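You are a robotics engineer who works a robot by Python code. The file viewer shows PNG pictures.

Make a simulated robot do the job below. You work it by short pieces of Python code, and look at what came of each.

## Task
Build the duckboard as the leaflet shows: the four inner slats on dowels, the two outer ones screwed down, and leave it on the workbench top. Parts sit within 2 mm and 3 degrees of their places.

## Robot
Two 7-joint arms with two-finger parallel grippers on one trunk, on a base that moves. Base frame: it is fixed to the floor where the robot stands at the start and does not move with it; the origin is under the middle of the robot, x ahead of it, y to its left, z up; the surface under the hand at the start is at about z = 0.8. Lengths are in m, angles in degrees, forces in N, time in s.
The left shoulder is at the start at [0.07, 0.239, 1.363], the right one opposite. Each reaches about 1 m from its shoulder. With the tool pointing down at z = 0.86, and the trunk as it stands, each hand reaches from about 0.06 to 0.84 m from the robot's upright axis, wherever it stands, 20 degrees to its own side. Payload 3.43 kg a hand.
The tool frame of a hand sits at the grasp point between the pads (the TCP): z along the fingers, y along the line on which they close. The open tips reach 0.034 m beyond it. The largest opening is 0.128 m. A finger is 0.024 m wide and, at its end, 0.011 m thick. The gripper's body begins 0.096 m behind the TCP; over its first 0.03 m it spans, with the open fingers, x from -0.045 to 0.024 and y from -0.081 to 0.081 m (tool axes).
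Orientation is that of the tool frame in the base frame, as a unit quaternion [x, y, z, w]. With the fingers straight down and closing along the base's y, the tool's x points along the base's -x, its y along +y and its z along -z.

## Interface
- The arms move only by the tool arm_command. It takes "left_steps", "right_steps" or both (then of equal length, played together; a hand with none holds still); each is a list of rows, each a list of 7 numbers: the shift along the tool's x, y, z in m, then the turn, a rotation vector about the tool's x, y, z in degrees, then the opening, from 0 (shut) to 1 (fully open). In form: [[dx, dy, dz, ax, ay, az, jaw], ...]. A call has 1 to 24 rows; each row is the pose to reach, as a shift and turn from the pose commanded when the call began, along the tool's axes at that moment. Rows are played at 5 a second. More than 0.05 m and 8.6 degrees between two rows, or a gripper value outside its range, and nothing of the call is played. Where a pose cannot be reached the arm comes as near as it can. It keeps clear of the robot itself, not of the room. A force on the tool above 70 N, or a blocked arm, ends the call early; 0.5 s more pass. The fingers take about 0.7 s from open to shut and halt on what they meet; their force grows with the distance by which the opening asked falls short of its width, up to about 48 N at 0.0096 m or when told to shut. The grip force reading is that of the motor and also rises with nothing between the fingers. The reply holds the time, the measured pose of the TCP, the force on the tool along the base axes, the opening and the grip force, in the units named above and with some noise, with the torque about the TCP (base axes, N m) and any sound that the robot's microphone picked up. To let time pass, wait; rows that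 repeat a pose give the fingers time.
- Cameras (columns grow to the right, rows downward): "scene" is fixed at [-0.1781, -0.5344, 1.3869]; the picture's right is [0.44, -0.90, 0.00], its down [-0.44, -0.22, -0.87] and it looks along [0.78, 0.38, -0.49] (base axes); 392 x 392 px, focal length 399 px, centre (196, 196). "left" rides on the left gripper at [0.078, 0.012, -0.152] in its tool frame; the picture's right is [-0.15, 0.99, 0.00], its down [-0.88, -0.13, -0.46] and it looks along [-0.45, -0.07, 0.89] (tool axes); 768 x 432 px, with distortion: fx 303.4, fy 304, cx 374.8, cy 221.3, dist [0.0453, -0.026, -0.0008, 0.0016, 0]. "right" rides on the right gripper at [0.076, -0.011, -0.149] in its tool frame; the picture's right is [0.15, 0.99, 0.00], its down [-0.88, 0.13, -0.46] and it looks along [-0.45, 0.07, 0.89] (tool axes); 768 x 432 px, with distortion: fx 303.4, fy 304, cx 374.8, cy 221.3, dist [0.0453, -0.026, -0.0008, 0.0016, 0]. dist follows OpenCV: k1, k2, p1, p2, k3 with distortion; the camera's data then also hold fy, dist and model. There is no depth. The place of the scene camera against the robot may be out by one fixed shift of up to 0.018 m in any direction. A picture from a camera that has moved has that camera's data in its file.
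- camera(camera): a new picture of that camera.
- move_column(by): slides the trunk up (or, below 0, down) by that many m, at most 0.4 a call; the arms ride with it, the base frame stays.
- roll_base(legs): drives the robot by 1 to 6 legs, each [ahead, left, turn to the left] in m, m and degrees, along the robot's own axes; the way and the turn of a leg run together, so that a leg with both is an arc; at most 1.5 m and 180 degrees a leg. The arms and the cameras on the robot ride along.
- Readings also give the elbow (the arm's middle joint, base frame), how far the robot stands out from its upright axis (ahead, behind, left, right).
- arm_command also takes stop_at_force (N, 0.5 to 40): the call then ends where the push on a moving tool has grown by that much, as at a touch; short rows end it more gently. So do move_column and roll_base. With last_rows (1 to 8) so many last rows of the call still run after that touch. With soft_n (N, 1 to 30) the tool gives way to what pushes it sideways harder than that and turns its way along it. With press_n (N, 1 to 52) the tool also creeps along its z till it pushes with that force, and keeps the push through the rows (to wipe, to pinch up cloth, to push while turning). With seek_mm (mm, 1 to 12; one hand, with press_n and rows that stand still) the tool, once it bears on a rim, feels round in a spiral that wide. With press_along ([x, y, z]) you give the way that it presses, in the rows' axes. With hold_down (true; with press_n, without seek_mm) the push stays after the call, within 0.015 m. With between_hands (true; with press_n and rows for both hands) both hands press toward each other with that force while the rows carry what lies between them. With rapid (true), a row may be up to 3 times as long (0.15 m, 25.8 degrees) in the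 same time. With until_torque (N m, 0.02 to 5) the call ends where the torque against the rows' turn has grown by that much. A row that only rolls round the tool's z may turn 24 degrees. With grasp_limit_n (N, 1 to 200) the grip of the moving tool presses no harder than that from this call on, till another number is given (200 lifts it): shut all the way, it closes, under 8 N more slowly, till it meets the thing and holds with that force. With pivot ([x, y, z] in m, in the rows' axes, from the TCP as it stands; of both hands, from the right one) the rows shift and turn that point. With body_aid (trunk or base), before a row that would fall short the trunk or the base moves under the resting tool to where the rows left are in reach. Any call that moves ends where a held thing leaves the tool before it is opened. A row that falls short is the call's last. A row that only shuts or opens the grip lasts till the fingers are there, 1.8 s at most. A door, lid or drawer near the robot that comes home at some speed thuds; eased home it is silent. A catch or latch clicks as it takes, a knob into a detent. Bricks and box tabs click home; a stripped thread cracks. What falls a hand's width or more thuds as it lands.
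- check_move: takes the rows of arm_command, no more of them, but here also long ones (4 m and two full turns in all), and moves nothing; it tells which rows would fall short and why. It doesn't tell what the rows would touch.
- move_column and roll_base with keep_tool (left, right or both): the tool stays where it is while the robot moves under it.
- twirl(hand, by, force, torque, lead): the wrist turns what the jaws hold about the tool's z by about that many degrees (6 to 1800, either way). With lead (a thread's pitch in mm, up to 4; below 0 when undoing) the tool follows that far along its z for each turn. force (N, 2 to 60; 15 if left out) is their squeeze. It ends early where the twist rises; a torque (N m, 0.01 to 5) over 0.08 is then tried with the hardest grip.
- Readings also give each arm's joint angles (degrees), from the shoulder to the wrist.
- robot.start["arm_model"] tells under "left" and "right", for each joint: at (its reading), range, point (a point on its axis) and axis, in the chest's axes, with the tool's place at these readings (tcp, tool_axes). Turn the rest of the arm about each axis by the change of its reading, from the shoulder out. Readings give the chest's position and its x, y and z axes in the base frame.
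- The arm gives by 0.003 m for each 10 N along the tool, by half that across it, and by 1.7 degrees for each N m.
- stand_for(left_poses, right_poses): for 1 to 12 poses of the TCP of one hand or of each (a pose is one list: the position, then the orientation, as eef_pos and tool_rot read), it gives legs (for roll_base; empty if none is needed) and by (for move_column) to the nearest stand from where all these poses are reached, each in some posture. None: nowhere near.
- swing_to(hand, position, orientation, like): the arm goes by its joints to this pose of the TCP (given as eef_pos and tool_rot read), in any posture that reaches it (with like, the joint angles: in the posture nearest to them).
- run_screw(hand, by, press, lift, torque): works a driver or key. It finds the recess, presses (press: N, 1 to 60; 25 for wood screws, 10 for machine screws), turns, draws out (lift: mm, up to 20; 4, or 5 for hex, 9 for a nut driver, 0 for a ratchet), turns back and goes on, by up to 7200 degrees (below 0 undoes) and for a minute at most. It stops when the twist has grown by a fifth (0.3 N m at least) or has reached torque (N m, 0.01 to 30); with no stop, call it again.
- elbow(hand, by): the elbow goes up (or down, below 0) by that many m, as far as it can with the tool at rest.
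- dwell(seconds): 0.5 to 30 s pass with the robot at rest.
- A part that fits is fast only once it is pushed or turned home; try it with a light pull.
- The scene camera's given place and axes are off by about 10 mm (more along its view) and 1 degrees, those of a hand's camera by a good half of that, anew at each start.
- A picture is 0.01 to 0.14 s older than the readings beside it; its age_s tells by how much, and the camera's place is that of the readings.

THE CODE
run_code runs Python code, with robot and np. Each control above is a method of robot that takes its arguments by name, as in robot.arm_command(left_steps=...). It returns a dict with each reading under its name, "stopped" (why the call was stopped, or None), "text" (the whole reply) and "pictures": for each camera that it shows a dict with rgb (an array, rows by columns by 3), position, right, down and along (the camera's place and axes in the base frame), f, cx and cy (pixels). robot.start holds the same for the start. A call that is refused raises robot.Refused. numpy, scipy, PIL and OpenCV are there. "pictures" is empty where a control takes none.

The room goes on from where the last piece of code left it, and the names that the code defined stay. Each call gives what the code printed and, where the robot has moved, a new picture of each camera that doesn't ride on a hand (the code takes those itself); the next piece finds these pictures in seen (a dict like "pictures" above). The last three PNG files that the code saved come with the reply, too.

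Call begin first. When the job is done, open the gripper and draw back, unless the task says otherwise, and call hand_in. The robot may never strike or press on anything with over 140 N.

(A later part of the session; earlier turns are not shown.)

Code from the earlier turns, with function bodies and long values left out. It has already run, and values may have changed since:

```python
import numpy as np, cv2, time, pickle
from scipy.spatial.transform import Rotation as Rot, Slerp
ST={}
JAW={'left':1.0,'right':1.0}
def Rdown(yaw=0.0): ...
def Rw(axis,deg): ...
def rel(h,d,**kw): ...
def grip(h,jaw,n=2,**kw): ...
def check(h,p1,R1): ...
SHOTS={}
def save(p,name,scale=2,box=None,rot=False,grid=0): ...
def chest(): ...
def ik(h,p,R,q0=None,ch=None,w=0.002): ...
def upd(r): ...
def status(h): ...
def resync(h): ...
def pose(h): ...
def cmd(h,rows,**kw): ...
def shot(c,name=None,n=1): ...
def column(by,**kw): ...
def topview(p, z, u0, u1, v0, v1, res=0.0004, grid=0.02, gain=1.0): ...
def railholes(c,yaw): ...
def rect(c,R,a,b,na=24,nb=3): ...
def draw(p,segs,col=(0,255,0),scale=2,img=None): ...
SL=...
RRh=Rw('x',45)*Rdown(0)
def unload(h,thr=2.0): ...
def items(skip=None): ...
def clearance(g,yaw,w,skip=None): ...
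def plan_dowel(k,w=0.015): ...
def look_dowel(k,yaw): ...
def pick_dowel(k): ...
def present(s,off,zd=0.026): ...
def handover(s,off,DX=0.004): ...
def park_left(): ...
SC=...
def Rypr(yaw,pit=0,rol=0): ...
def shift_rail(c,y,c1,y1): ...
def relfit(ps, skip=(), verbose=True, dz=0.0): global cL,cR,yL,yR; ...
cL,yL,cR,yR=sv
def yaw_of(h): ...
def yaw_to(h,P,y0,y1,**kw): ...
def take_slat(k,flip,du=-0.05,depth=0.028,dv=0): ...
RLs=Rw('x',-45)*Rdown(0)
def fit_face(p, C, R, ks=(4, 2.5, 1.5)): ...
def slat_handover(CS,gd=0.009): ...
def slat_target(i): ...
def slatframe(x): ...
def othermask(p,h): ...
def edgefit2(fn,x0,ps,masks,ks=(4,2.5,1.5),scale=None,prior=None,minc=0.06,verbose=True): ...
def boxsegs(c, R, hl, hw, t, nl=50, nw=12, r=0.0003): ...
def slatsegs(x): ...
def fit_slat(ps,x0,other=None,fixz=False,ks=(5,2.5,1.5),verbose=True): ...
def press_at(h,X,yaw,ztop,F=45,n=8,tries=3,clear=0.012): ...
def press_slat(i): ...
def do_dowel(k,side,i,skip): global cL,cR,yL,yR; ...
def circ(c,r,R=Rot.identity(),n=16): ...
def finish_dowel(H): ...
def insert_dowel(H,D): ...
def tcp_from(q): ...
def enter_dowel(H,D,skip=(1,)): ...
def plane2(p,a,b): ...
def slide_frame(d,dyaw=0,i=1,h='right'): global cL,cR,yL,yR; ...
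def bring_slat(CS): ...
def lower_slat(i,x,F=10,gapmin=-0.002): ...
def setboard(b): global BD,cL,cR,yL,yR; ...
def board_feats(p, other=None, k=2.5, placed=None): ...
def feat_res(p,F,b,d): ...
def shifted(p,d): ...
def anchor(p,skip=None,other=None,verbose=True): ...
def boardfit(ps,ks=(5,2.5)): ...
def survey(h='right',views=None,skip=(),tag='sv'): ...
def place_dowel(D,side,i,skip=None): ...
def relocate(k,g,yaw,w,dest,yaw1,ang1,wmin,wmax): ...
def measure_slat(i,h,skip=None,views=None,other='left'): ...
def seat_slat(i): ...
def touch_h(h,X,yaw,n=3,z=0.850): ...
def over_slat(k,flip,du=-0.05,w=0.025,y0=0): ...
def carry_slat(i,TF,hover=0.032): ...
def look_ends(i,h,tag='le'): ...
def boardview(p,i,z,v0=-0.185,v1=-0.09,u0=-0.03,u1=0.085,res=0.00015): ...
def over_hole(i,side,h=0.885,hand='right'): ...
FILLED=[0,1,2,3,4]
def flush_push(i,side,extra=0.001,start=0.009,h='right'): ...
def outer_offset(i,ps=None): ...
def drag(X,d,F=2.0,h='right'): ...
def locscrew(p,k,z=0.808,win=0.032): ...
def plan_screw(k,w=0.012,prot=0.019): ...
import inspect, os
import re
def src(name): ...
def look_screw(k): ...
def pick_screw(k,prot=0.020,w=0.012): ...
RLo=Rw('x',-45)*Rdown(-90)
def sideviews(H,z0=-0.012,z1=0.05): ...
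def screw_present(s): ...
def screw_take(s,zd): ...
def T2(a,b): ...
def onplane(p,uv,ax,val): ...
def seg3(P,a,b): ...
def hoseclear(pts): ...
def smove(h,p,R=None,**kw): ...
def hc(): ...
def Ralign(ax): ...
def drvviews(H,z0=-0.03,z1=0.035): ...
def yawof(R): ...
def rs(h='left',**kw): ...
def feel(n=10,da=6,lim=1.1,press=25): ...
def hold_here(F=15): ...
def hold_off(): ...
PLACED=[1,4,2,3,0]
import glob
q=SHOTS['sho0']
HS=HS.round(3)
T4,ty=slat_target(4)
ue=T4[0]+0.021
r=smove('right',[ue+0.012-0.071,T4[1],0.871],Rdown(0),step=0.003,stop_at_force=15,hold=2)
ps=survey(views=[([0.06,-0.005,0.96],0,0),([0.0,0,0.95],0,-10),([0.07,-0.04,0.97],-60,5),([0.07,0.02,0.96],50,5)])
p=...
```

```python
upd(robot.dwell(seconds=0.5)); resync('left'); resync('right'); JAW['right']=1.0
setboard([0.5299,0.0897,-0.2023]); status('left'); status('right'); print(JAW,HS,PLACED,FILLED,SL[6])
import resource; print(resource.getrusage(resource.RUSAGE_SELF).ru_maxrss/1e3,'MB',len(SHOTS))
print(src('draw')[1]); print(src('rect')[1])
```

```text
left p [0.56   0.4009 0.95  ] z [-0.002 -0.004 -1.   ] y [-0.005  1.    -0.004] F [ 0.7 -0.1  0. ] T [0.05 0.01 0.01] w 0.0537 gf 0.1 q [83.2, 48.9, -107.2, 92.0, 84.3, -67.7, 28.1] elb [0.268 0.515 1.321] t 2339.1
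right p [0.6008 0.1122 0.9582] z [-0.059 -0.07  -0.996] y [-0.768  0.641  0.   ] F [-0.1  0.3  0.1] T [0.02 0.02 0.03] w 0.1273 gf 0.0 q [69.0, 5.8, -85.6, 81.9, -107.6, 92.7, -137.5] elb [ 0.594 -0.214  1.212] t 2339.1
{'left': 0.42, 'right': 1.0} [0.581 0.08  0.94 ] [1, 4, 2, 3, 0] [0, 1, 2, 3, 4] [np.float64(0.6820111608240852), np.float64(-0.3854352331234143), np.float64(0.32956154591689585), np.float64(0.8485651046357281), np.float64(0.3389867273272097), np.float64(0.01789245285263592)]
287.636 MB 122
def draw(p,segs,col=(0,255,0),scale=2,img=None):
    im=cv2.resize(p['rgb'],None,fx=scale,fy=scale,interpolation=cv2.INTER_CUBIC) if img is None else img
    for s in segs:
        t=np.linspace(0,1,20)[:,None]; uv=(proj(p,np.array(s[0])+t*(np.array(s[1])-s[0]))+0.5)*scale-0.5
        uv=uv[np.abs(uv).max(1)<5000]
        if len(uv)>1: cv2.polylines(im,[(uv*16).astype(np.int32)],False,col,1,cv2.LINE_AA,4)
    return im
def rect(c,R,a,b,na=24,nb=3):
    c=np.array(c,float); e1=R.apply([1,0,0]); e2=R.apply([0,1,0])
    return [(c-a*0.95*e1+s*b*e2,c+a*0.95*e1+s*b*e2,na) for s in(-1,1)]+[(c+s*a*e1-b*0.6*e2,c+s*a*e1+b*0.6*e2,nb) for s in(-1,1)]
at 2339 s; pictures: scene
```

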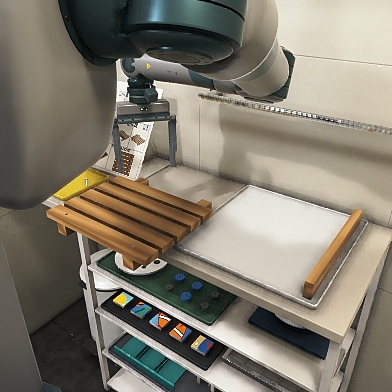

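```python
HS=np.array([0.58,0.08,0.94])
smove('right',[0.60,-0.05,0.98],Rdown(0),jaw=0.6)
over_slat(6,False,w=0.03); status('right'); print(SL[6])
```

```text
edgefit n [27, 35] med 0.17
slat 6 [ 0.6809 -0.3862  0.2834] shift [-0.0011 -0.0008 -0.0461]
right p [ 0.6317 -0.3856  0.8948] z [-0.001 -0.    -1.   ] y [-0.007  1.    -0.   ] F [-0.5 -0.3  0.8] T [-0.01  0.02 -0.03] w 0.0302 gf 0.0 q [48.0, 69.3, -76.8, 112.4, -114.2, 71.4, -117.9] elb [ 0.455 -0.651  1.25 ] t 2349.3
[np.float64(0.6820111608240852), np.float64(-0.38624139607987373), np.float64(0.2834345682705759), np.float64(0.8485651046357281), np.float64(0.3389867273272097), np.float64(0.01789245285263592)]
at 2349 s; pictures: scene, b.png
```

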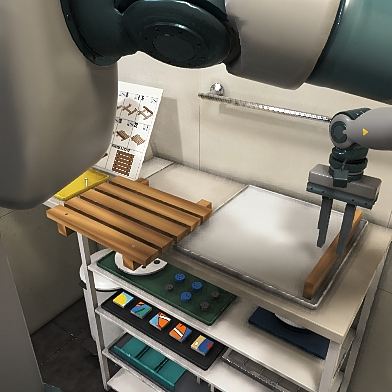

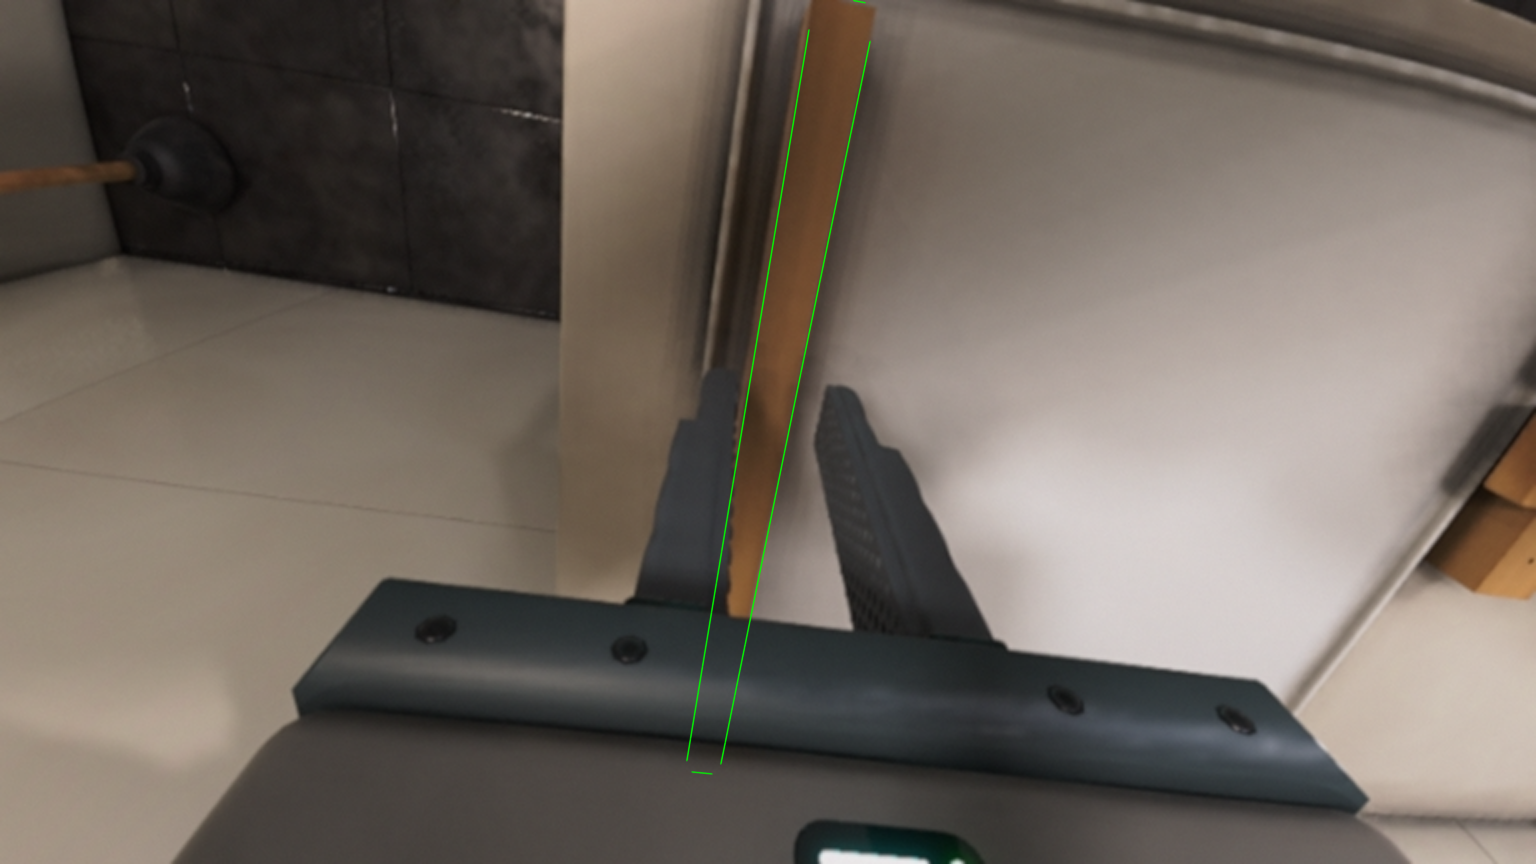

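```python
CS=take_slat(6,False); print(CS)
bring_slat(CS); print(hc())
p=shot('left','sho1',n=2); save(p,'a.png',1.8)
```

```text
right p [ 0.632  -0.3865  0.8532] z [-0.001 -0.    -1.   ] y [-0.006  1.    -0.   ] F [-1.4 -0.3 -0.1] T [ 0.05 -0.24 -0.03] w 0.0176 gf 47.6 q [45.0, 66.8, -77.9, 108.1, -116.7, 67.8, -118.2] elb [ 0.457 -0.645  1.232] t 2352.8
[-0.05   0.     0.027]
elbow None [ 0.5724 -0.4387  1.1716]
(np.float64(0.032), np.float64(0.13))
at 2366 s; pictures: scene, a.png
```

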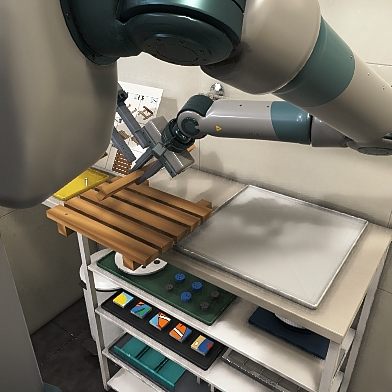

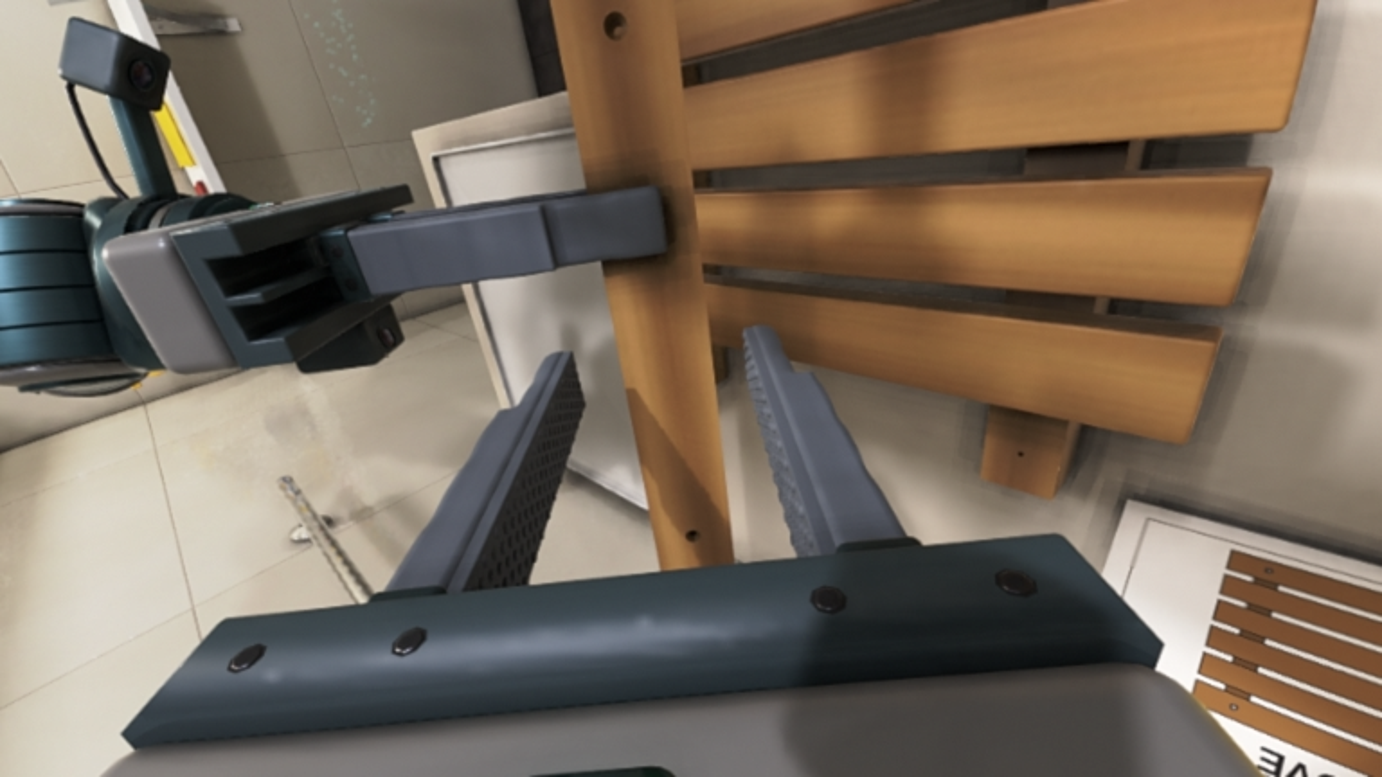

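```python
TF=slat_handover(CS,gd=0.0065)
carry_slat(5,TF,hover=0.027); print(hc())
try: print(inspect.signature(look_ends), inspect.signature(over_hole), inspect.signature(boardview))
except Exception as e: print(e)
p=shot('left','hover',n=2); save(p,'a.png',1.8)
```

```text
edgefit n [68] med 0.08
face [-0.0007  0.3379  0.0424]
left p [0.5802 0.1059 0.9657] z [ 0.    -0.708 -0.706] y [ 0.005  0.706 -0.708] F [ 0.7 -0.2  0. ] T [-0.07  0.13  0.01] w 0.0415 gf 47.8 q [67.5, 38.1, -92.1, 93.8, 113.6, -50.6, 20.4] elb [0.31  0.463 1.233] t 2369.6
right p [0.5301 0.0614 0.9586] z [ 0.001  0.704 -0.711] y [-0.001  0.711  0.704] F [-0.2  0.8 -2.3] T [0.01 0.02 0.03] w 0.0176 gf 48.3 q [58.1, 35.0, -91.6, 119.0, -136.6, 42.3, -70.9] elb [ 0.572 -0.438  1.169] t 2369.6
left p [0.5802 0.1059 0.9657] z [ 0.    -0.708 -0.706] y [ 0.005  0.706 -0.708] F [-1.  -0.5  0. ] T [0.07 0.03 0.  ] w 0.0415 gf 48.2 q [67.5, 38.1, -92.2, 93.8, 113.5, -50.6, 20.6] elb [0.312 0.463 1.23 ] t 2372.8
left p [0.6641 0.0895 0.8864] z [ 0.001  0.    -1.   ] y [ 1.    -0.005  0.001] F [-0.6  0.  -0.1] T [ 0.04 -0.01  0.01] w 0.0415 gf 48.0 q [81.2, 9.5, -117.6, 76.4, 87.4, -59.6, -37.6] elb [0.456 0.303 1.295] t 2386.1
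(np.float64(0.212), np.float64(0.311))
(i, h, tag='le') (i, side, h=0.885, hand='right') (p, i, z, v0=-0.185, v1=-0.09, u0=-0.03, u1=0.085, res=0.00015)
at 2387 s; pictures: scene, a.png
```

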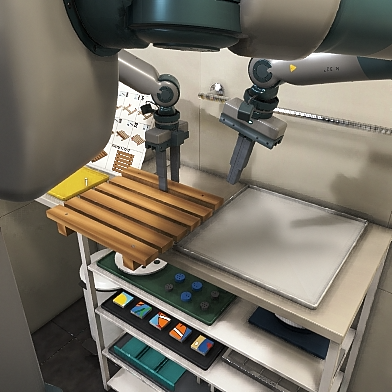

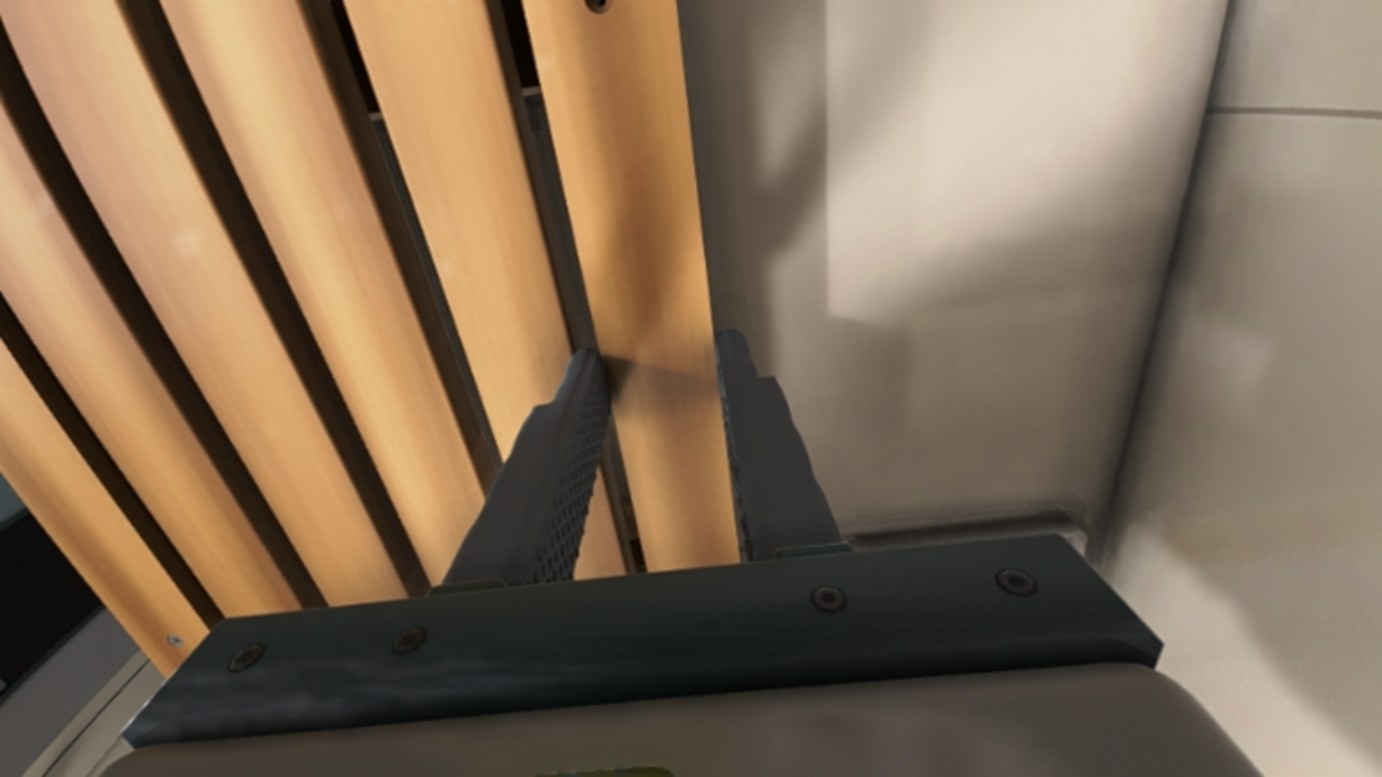

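```python
T5,ty=slat_target(5); R5=Rdown(-90+ty)
smove('left',T5+[0.0035,0,0.027+TF[2]],R5,hold=1)
smove('left',T5+[0.0035,0,0.0205+TF[2]],R5,step=0.001,stop_at_force=2.5,hold=2); status('left')
smove('right',[0.675,-0.085,0.91],Rypr(0,0,10),jaw=0.7,hold=2)
p=shot('right','le',n=3); q=anchor(p)
save(boardview(q,5,0.8525,-0.185,-0.09,-0.085,0.03),'a.png',1.2); save(p,'b.png',1.5)
```

```text
left p [0.6672 0.0892 0.8801] z [-0.001 -0.    -1.   ] y [ 1.    -0.003 -0.001] F [ 0.2 -0.1 -0.1] T [ 0.   -0.01  0.03] w 0.0415 gf 47.8 q [80.4, 9.0, -117.3, 74.7, 87.6, -59.7, -38.2] elb [0.457 0.296 1.287] t 2389.4
anchor 0 64 [ 0.1  -0.12  0.79] [ 0.02 -0.06 -0.02] med 0.55
at 2392 s; pictures: scene, a.png, b.png
```

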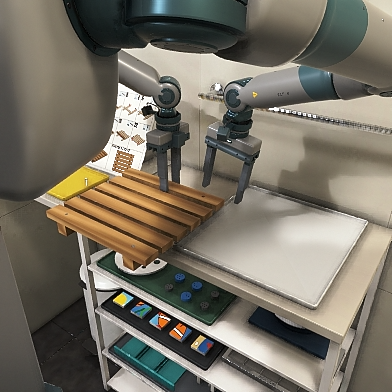

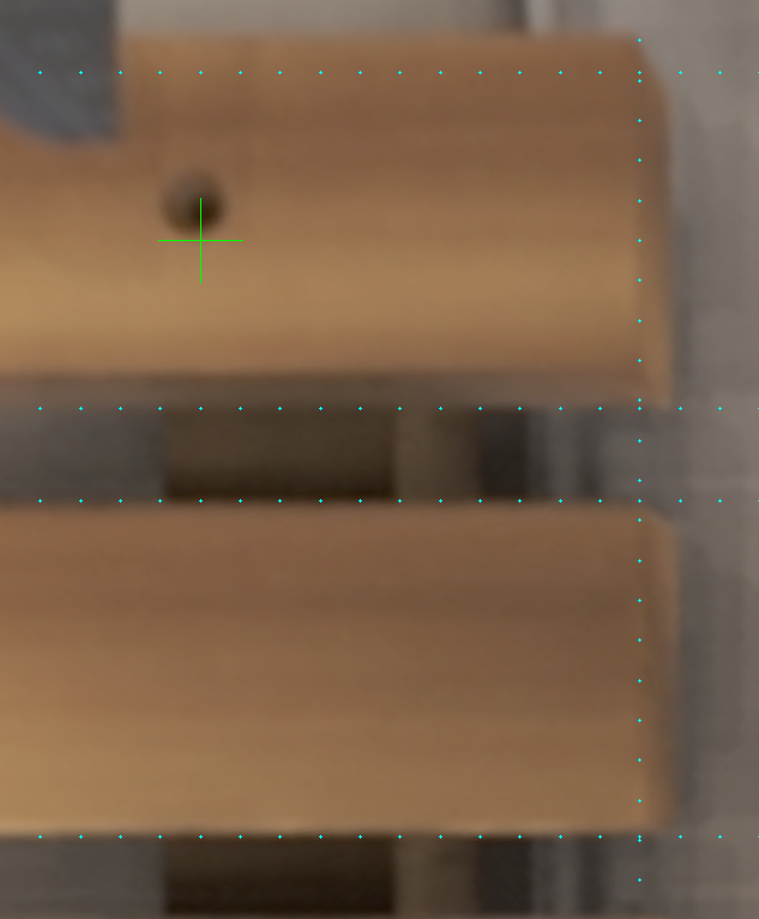

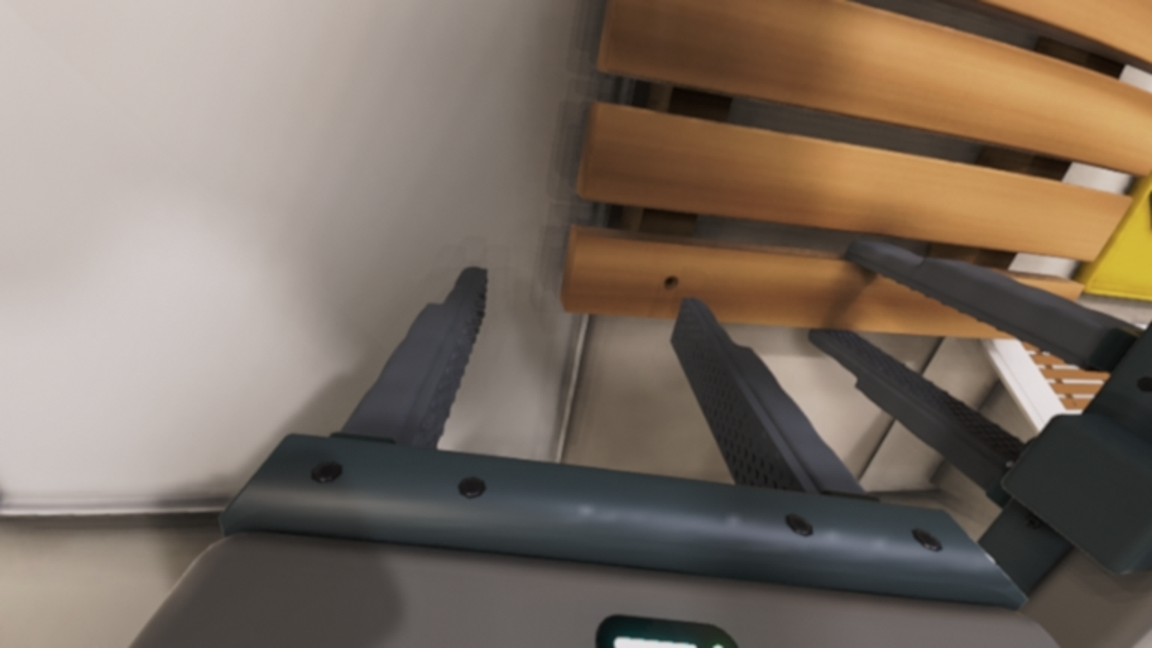

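```python
rel('left',[0,-0.0008,0],hold=2)
P,R=pose('left')
r=smove('left',P-[0,0,0.006],R,step=0.0006,stop_at_force=2.5); status('left')
p=shot('right','le',n=3); q=anchor(p); a=boardview(q,5,0.85,-0.185,-0.09,-0.085,0.03)
grip('left',0.0462/0.128,n=4); status('left')
rel('left',[0,0,0.012],step=0.003); rel('left',[0,0,0.06],step=0.015)
p=shot('right','le',n=3); q=anchor(p); b=boardview(q,5,0.85,-0.185,-0.09,-0.085,0.03)
save(np.hstack([a,b]),'a.png',1.1)
```

```text
STOPPED left stopped in row 10 (left hand): the force on the tool changed by as much as was asked; the commanded pose now lies on the row's line, as far along as the tool got
left p [0.6673 0.0884 0.8766] z [-0.002  0.001 -1.   ] y [ 1.    -0.    -0.002] F [-0.8  0.4 -0.4] T [-0.02 -0.02 -0.03] w 0.0415 gf 47.5 q [80.1, 8.8, -117.3, 74.5, 87.3, -59.6, -38.2] elb [0.456 0.296 1.288] t 2394.6
anchor 0 67 [ 0.05 -0.18  0.5 ] [ 0.02 -0.07 -0.02] med 0.53
left p [0.6673 0.0884 0.8766] z [-0.002  0.001 -1.   ] y [ 1.    -0.    -0.002] F [ 0.1 -0.6 -0.3] T [-0.02 -0.02  0.  ] w 0.0464 gf 0.1 q [80.1, 8.7, -117.3, 74.4, 87.4, -59.7, -38.3] elb [0.457 0.294 1.286] t 2396.3
anchor 0 24 [0.   0.62 1.29] [-0.02 -0.1   0.03] med 0.29
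at 2400 s; pictures: scene, a.png
```

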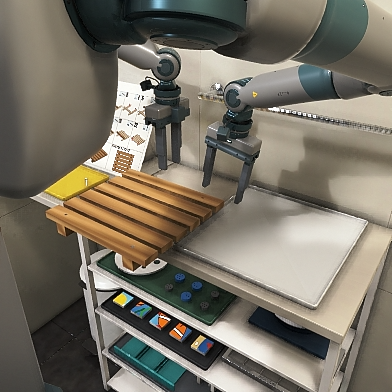

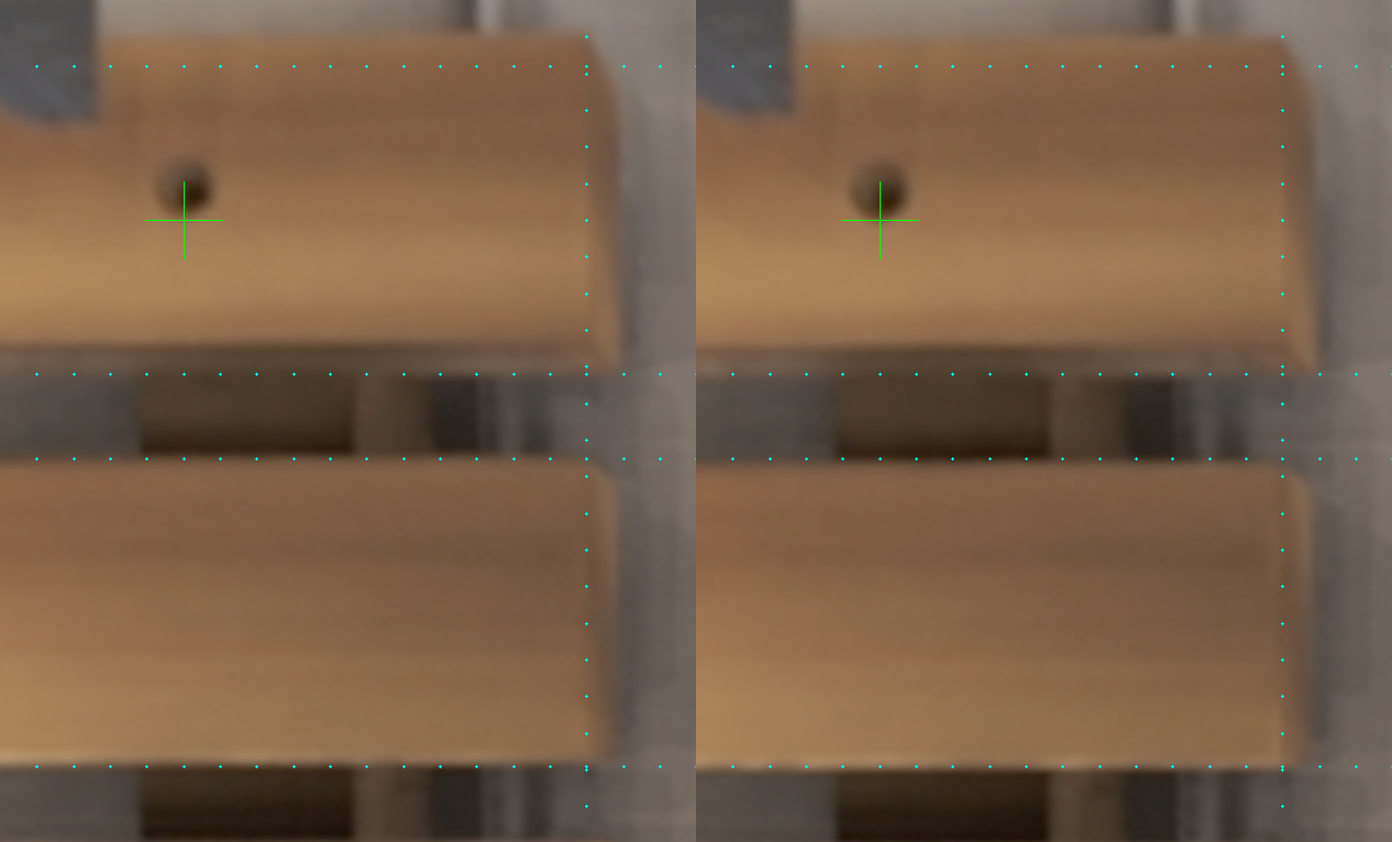

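```python
smove('left',[0.60,0.25,0.98],Rdown(-45)); smove('left',[0.57,0.40,0.96],Rdown(0)); print(hc())
smove('right',[0.69,-0.05,0.93],Rdown(0),jaw=0.0)
print(check('right',[0.705,0.203,0.852],Rdown(0)), ik('right',np.array([0.705,0.203,0.852]),Rdown(0))[0].round(0))
flush_push(5,'R',extra=-0.0012,start=0.008)
flush_push(5,'L',extra=-0.0005,start=0.008)
out=outer_offset(5)
```

```text
(np.float64(0.057), np.float64(0.104))
right hand would fall short: row 3 (row 3: joint 2 at its end (1 is at the shoulder); short by 0.005 m and 0.0 degrees; the last pose is in reach with the trunk moved by -0.05 m; with body_aid the robot looks for a place from which the rows are in reach) [  66.  -22.  -95.   11.  -98.   68. -127.]
R F [-0.  -0.6  0. ] pos 0.1
Traceback (most recent call last):
  File "code173", line 5, in <module>
    flush_push(5,'L',extra=-0.0005,start=0.008)
    ~~~~~~~~~~^^^^^^^^^^^^^^^^^^^^^^^^^^^^^^^^^
Exception: right hand would fall short: row 1 (row 1: joint 2 at its end (1 is at the shoulder); short by 0.011 m and 0.0 degrees; the last pose is in reach with the trunk moved by -0.05 m; with body_aid the robot looks for a place from which the rows are in reach)
at 2417 s; pictures: scene
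```

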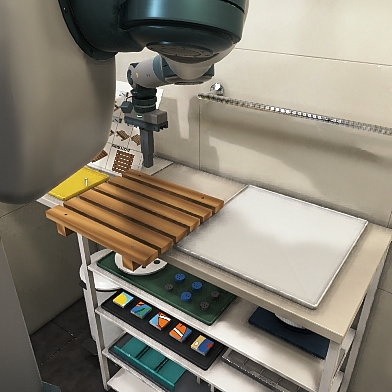

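```python
smove('right',[0.65,-0.10,0.95],Rdown(0))
smove('left',[0.66,0.21,0.94],Rdown(0),jaw=0.0); grip('left',0.0,n=1,grasp_limit_n=200)
flush_push(5,'L',extra=-0.0008,start=0.008,h='left')
smove('left',[0.68,0.205,0.90],Rdown(0),jaw=0.6,hold=2); pL=shot('left','oL',n=3)
smove('left',[0.60,0.30,0.96],Rdown(0)); smove('left',[0.57,0.40,0.96],Rdown(0))
smove('right',[0.68,-0.025,0.90],Rdown(0),jaw=0.6,hold=2); pR=shot('right','oR',n=3)
out=outer_offset(5,[pL,pR])
```

```text
L F [-0.2  0.8 -0.1] pos -0.4
L du mm [0.54 0.8 ] dv -0.09
R du mm [-1.42  2.76] dv 0.22
uL 0.67 uR 0.67 v 0.06
at 2438 s; pictures: scene, a.png
```

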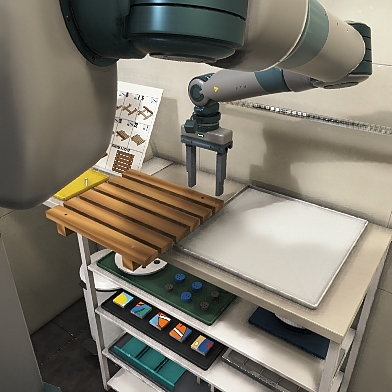

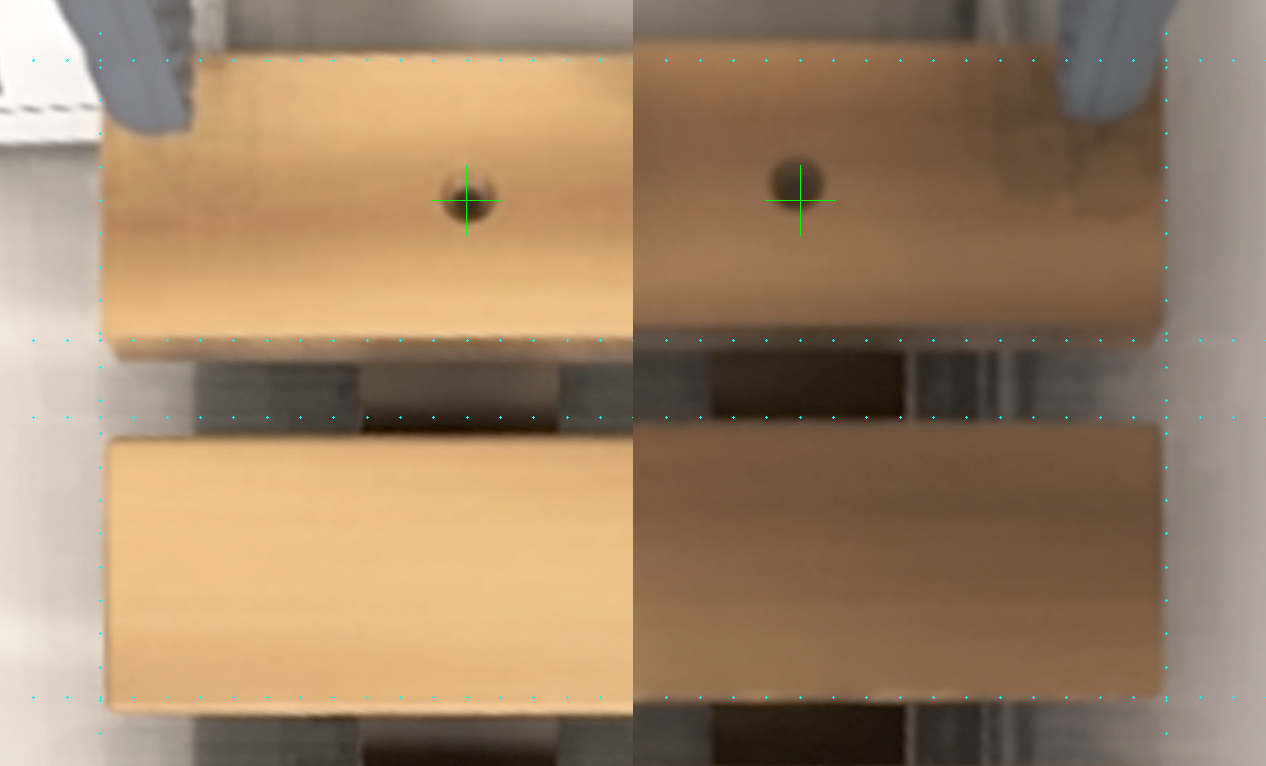

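```python
FILLED=[0,1,2,3,4,5]
VIEWS=[([0.06,-0.005,0.96],0,0),([0.0,0,0.95],0,-10),([0.07,-0.04,0.97],-60,5),([0.07,0.02,0.96],50,5)]
smove('right',[0.62,0.0,0.95],Rdown(0))
ps=survey(views=VIEWS); boardfit(ps+[pL,pR]); print(BD)
out=outer_offset(5,[pL,pR])
```

```text
board [ 0.5276  0.09   -0.0715] [(0, 104), (0, 121), (0, 101), (0, 106)] med 0.36
board [ 0.5276  0.09   -0.0819] [(0, 104), (0, 123), (0, 99), (0, 106), (0, 43), (0, 41)] med 0.39
[ 0.5276  0.09   -0.0819]
L du mm [3.36 3.43] dv -0.23
R du mm [-0.88  3.04] dv 0.1
uL 3.40 uR 1.08 v -0.06
at 2450 s; pictures: scene, a.png
```

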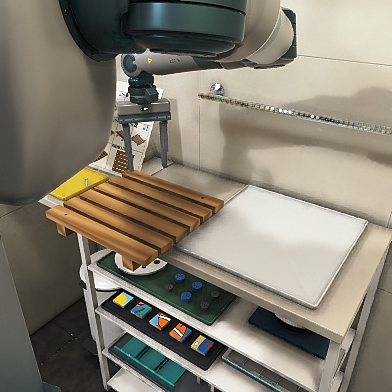

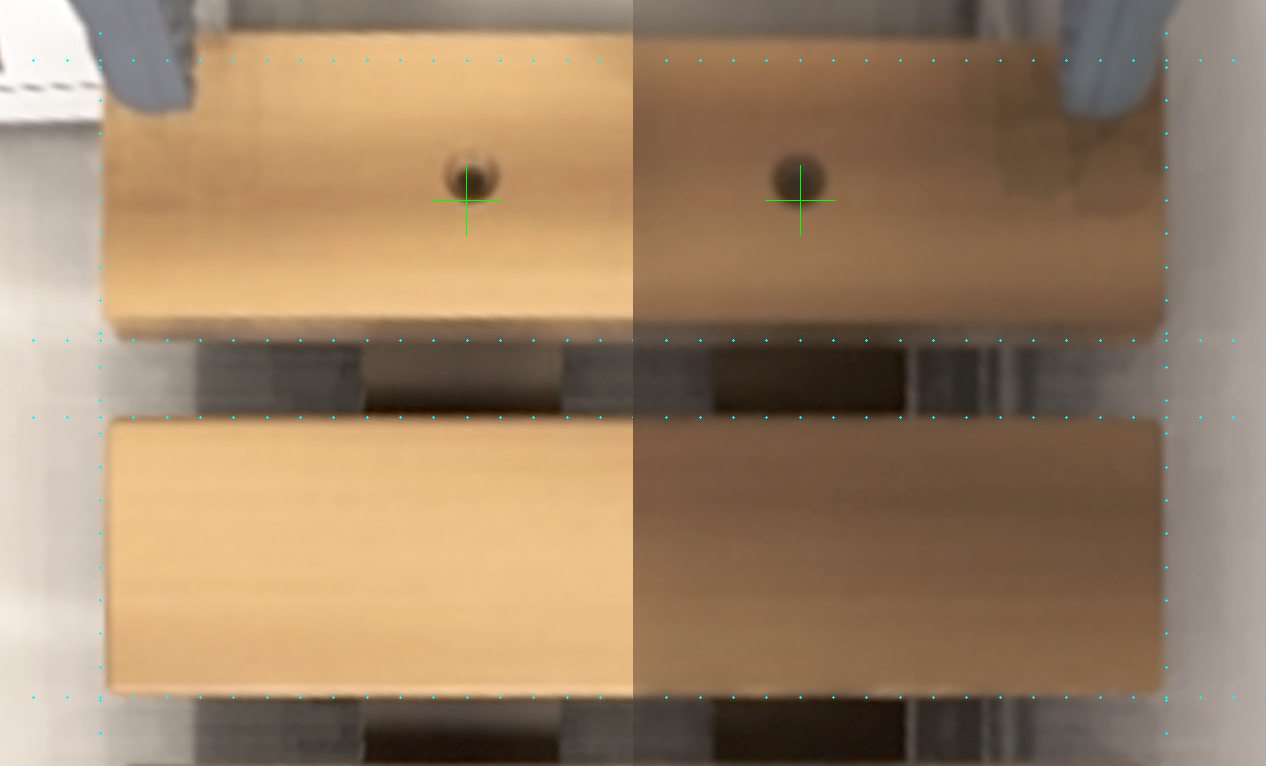

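```python
code='''
def hold(h,X,R,F=15):
    smove(h,np.r_[X[:2],0.93],R,jaw=0.0,hold=1)
    smove(h,np.r_[X[:2],0.891],R,step=0.012,hold=1)
    r=smove(h,np.r_[X[:2],0.875],R,step=0.001,stop_at_force=2)
    if not r['stopped']: raise Exception('no touch')
    dn=list(map(float,R.inv().apply([0,0,-1])))
    r=cmd(h,[[0,0,0,0,0,0,0]]*8,press_n=F,press_along=dn,hold_down=True); print(h,'holds',np.round(ST[h+'_wrist_force'],1))
def release(h):
    resync(h); unload(h); rel(h,[0,0,0.045],step=0.01); resync(h)
'''
open('lib44.py','w').write(code); exec(code)
smove('right',[0.66,-0.05,0.95],Rdown(0),jaw=0.0)
T3,_=slat_target(3)
hold('left',T3+[0,0.115,0],Rdown(0),12)
flush_push(5,'R',extra=0.0002,start=0.008)
release('left')
smove('right',[0.60,-0.03,0.93],Rdown(0))
hold('right',T3+[0,-0.115,0],Rdown(0),12)
smove('left',[0.66,0.205,0.93],Rdown(0))
flush_push(5,'L',extra=0.0002,start=0.008,h='left')
release('right')
smove('left',[0.68,0.205,0.90],Rdown(0),jaw=0.6,hold=2); pL=shot('left','oL',n=3)
smove('right',[0.68,-0.025,0.92],Rdown(0),jaw=0.6); smove('right',[0.68,-0.025,0.90],Rdown(0),jaw=0.6,hold=2); pR=shot('right','oR',n=3)
out=outer_offset(5,[pL,pR])
```

```text
STOPPED left stopped in row 9 (left hand): the force on the tool changed by as much as was asked; the commanded pose now lies on the row's line, as far along as the tool got
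left holds [-1.9  0.3 12.1]
R F [ 0.8 -0.6  0.2] pos -1.6
STOPPED right stopped in row 10 (right hand): the force on the tool changed by as much as was asked; the commanded pose now lies on the row's line, as far along as the tool got
right holds [ 0.9 -1.  11. ]
L F [ 3.  -0.4  0.1] pos -0.8
L du mm [0.38 0.75] dv 0.19
R du mm [-2.59  1.38] dv 0.61
uL 0.56 uR -0.61 v 0.40
at 2493 s; pictures: scene, a.png
```

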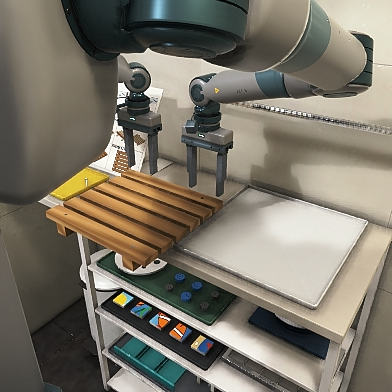

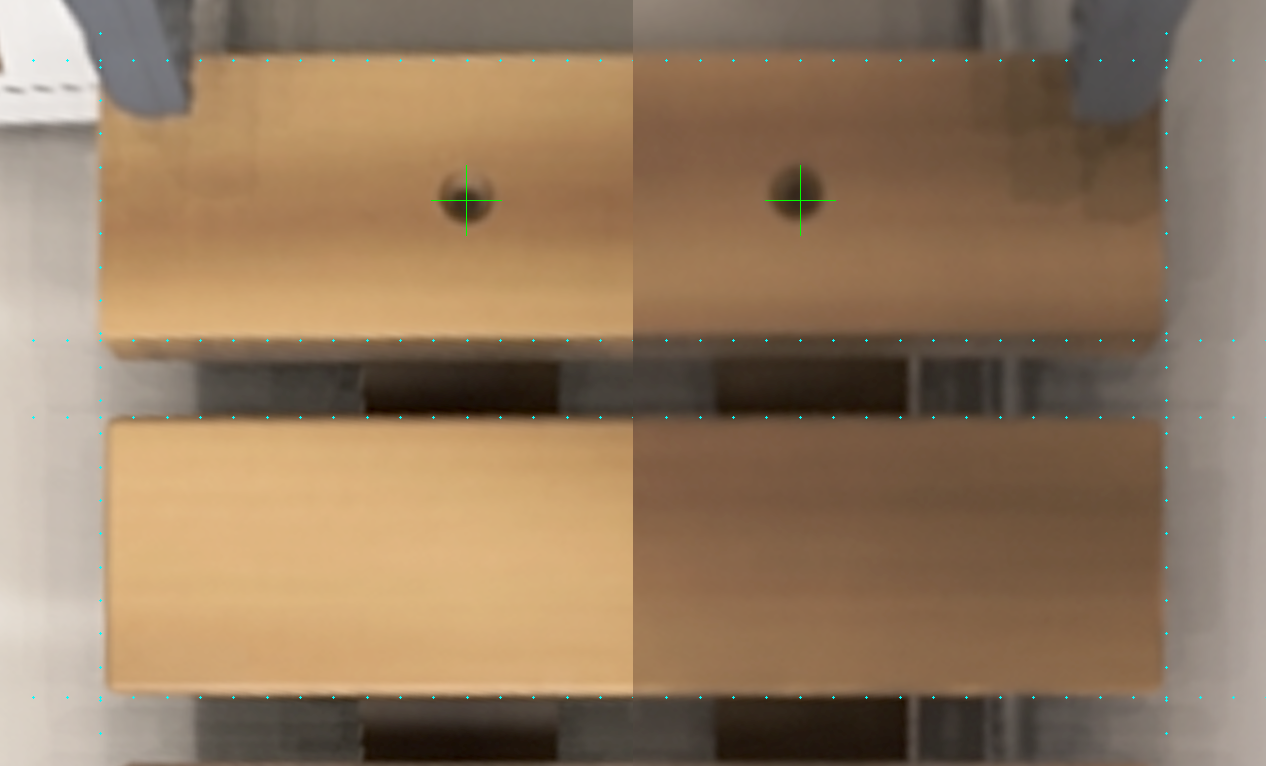

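```python
smove('left',[0.62,0.205,0.94],Rdown(0))
hold('left',T3+[0,0.115,0],Rdown(0),12)
smove('right',[0.69,-0.025,0.92],Rdown(0),jaw=0.0,hold=2); resync('right')
flush_push(5,'R',extra=0.0011,start=0.006)
release('left')
smove('left',[0.68,0.205,0.92],Rdown(0),jaw=0.6); smove('left',[0.68,0.205,0.90],Rdown(0),jaw=0.6,hold=2); pL=shot('left','oL',n=3)
smove('right',[0.68,-0.025,0.92],Rdown(0),jaw=0.6); smove('right',[0.68,-0.025,0.90],Rdown(0),jaw=0.6,hold=2); pR=shot('right','oR',n=3)
out=outer_offset(5,[pL,pR])
```

```text
STOPPED left stopped in row 9 (left hand): the force on the tool changed by as much as was asked; the commanded pose now lies on the row's line, as far along as the tool got
left holds [-0.4  1.3 11.1]
R F [ 1.2 -0.2  0. ] pos -0.9
L du mm [0.52 0.96] dv 0.29
R du mm [ 0.27 -0.  ] dv 0.61
uL 0.74 uR 0.13 v 0.45
at 2517 s; pictures: scene, a.png
```

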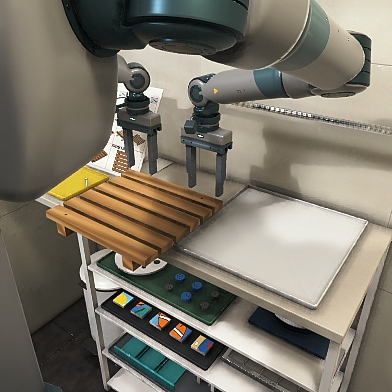

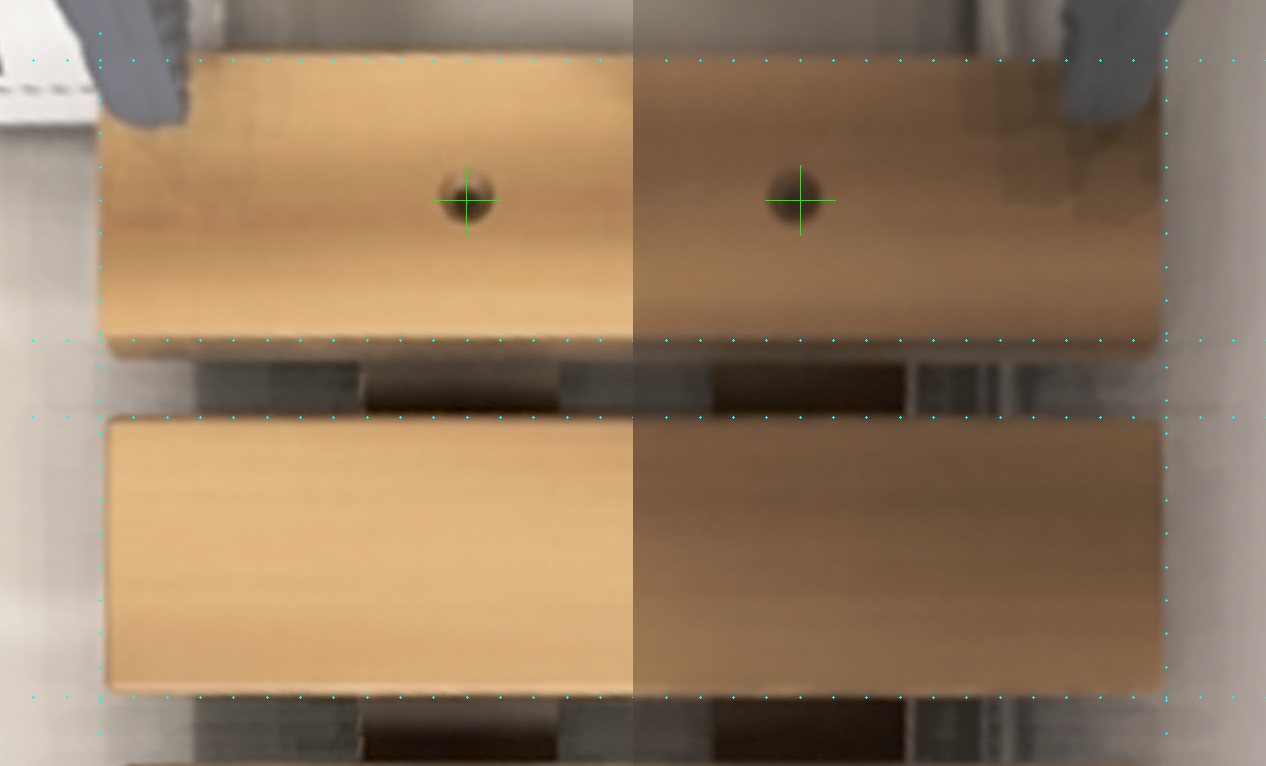

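```python
smove('left',[0.62,0.25,0.96],Rdown(0)); smove('left',[0.58,0.40,0.95],Rdown(15))
smove('right',[0.62,-0.03,0.97],Rdown(0)); smove('right',[0.56,-0.02,0.99],RRh,jaw=0.16)
status('left'); print(hc())
HL5=railholes(cL,yL)[5]+[0.0006,0.0002,0.018]; HR5=railholes(cR,yR)[5]+[0.0005,0.0005,0.018]; print(HL5,HR5)
c0,C0=chest()
for dz in (0,0.04,0.08):
    ch=(c0+[0,0,dz],C0)
    for k in (3,1):
        yaw,s,g,cl=plan_screw(k,0.012,0.020); q,e,ea,pts=ik('left',np.r_[g,0.84],Rdown(yaw),ch=ch); print(dz,k,round(yaw),s,round(cl,4),q.round(0),hoseclear(pts))
    q,e,ea,pts=ik('left',np.array([0.645,0.30,0.915]),RLo,ch=ch); print(dz,'obs',q.round(0),hoseclear(pts))
    q,e,ea,pts=ik('right',HL5+[0.005,0,0.044],Rdown(0),ch=ch); print(dz,'right',q.round(0),e)
```

```text
left p [0.5811 0.3998 0.9504] z [ 0.001  0.001 -1.   ] y [-0.259  0.966  0.001] F [ 0.6 -0.2  0.5] T [-0.01 -0.02  0.  ] w 0.0763 gf 0.0 q [86.8, 44.6, -114.8, 87.1, 88.5, -62.8, 41.4] elb [0.296 0.502 1.341] t 2525.2
(np.float64(0.053), np.float64(0.11))
[0.6624 0.2051 0.85  ] [ 0.6619 -0.0248  0.85  ]
0 3 20 1 0.0294 [  73.   36. -111.   56.   96.  -57.   23.] (np.float64(0.003), np.float64(0.126))
0 1 51 -1 0.0011 [  75.   37. -115.   78.   84.  -55.   79.] (np.float64(0.035), np.float64(0.15))
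0 obs [  61.   32.  -76.   47.  119.  -78. -104.] (np.float64(0.012), np.float64(0.149))
0 right [  67.  -12.  -89.   41. -109.   77. -108.] 2.651549925173152e-05
0.04 3 20 1 0.0294 [  68.   33. -109.   48.   97.  -55.   19.] (np.float64(0.018), np.float64(0.14))
0.04 1 51 -1 0.0011 [  71.   34. -115.   72.   84.  -52.   77.] (np.float64(0.048), np.float64(0.164))
0.04 obs [  59.   28.  -76.   38.  119.  -79. -110.] (np.float64(0.031), np.float64(0.165))
0.04 right [  64.  -15.  -88.   31. -112.   73. -114.] 4.253351557153742e-05
0.08 3 20 1 0.0294 [  63.   28. -107.   38.   99.  -54.   13.] (np.float64(0.037), np.float64(0.157))
0.08 1 51 -1 0.0011 [  67.   31. -114.   66.   85.  -50.   74.] (np.float64(0.063), np.float64(0.182))
0.08 obs [  58.   21.  -77.   22.  120.  -81. -120.] (np.float64(0.067), np.float64(0.189))
0.08 right [  61.  -22.  -87.   14. -111.   67. -123.] 0.001536225571495021
at 2525 s; pictures: scene
```

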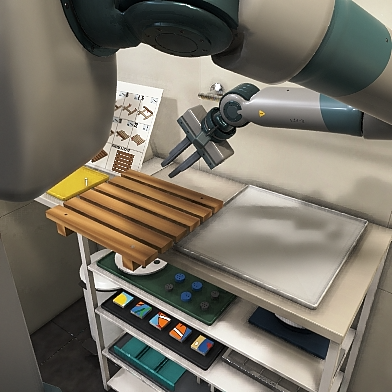

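```python
column(0.04); smove('right',[0.56,-0.02,0.99],RRh,jaw=0.16)
smove('left',[0.59,0.44,0.94],Rdown(20))
p,a,b=look_screw(3); c=(a+b)/2; print(hc())
save(topview(p,0.808,c[0]-0.035,c[0]+0.035,c[1]-0.035,c[1]+0.035,0.0001,0.005),'b.png',1); print(SC[3])
```

```text
None [ 0.0755 -0.1092  1.4149]
screw 3 [0.5831 0.4613] [0.6225 0.4754] 0.04181319363752566
(np.float64(0.023), np.float64(0.129))
[array([0.5834, 0.4612]), array([0.6224, 0.4752])]
at 2531 s; pictures: scene, b.png
```

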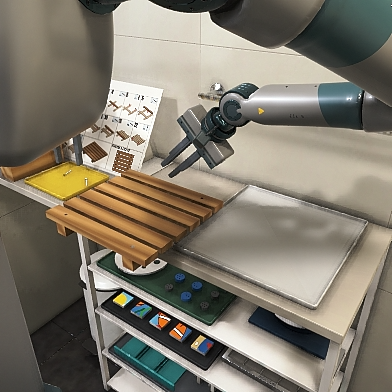

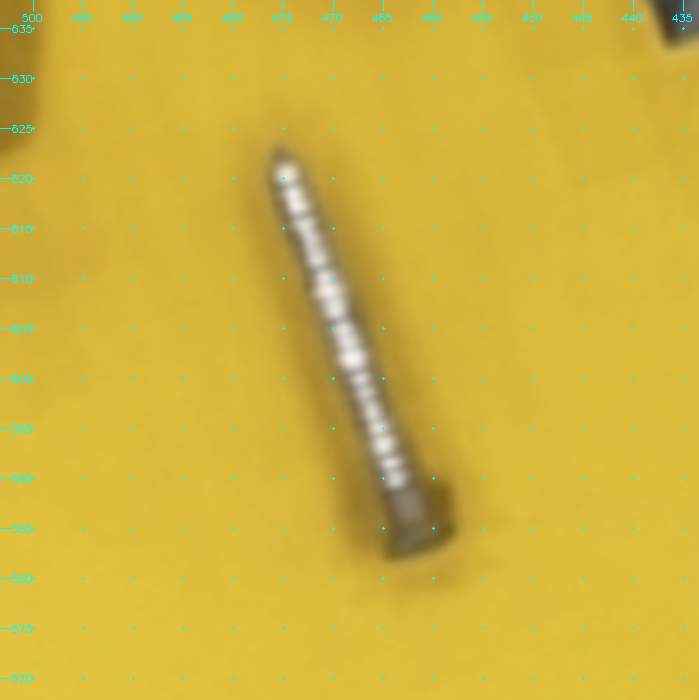

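```python
SC[3]=[(0.5828,0.4612),(0.6235,0.4756)]
s,p,a=pick_screw(3); save(a,'b.png',1)
if not 0.002<ST['left_width']<0.0045: raise Exception('not held')
del SC[3]
smove('left',[0.57,0.40,0.93],Rdown(25))
a,p=screw_present(s); save(a,'a.png',2); print(hc())
```

```text
plan 19.484204763802083 1 [0.613  0.4719] 0.030049428270581657
STOPPED left stopped in row 8 (left hand): the force on the tool changed by as much as was asked; the commanded pose now lies on the row's line, as far along as the tool got
left p [0.6138 0.4705 0.8402] z [ 0.001  0.004 -1.   ] y [-0.337  0.942  0.004] F [-0.8  0.3  0.6] T [-0.06  0.03 -0.03] w 0.0116 gf 0.0 q [69.4, 34.0, -110.7, 51.4, 96.4, -53.9, 21.1] elb [0.332 0.444 1.272] t 2535.2
left p [0.6138 0.4705 0.8402] z [ 0.001  0.004 -1.   ] y [-0.337  0.942  0.004] F [1.2 1.  1.7] T [ 0.03 -0.02 -0.02] w 0.0024 gf 22.7 q [69.4, 34.1, -110.7, 51.5, 96.3, -53.9, 21.2] elb [0.334 0.444 1.272] t 2536.1
held 0.0024
(np.float64(0.038), np.float64(0.147))
at 2547 s; pictures: scene, b.png, a.png
```

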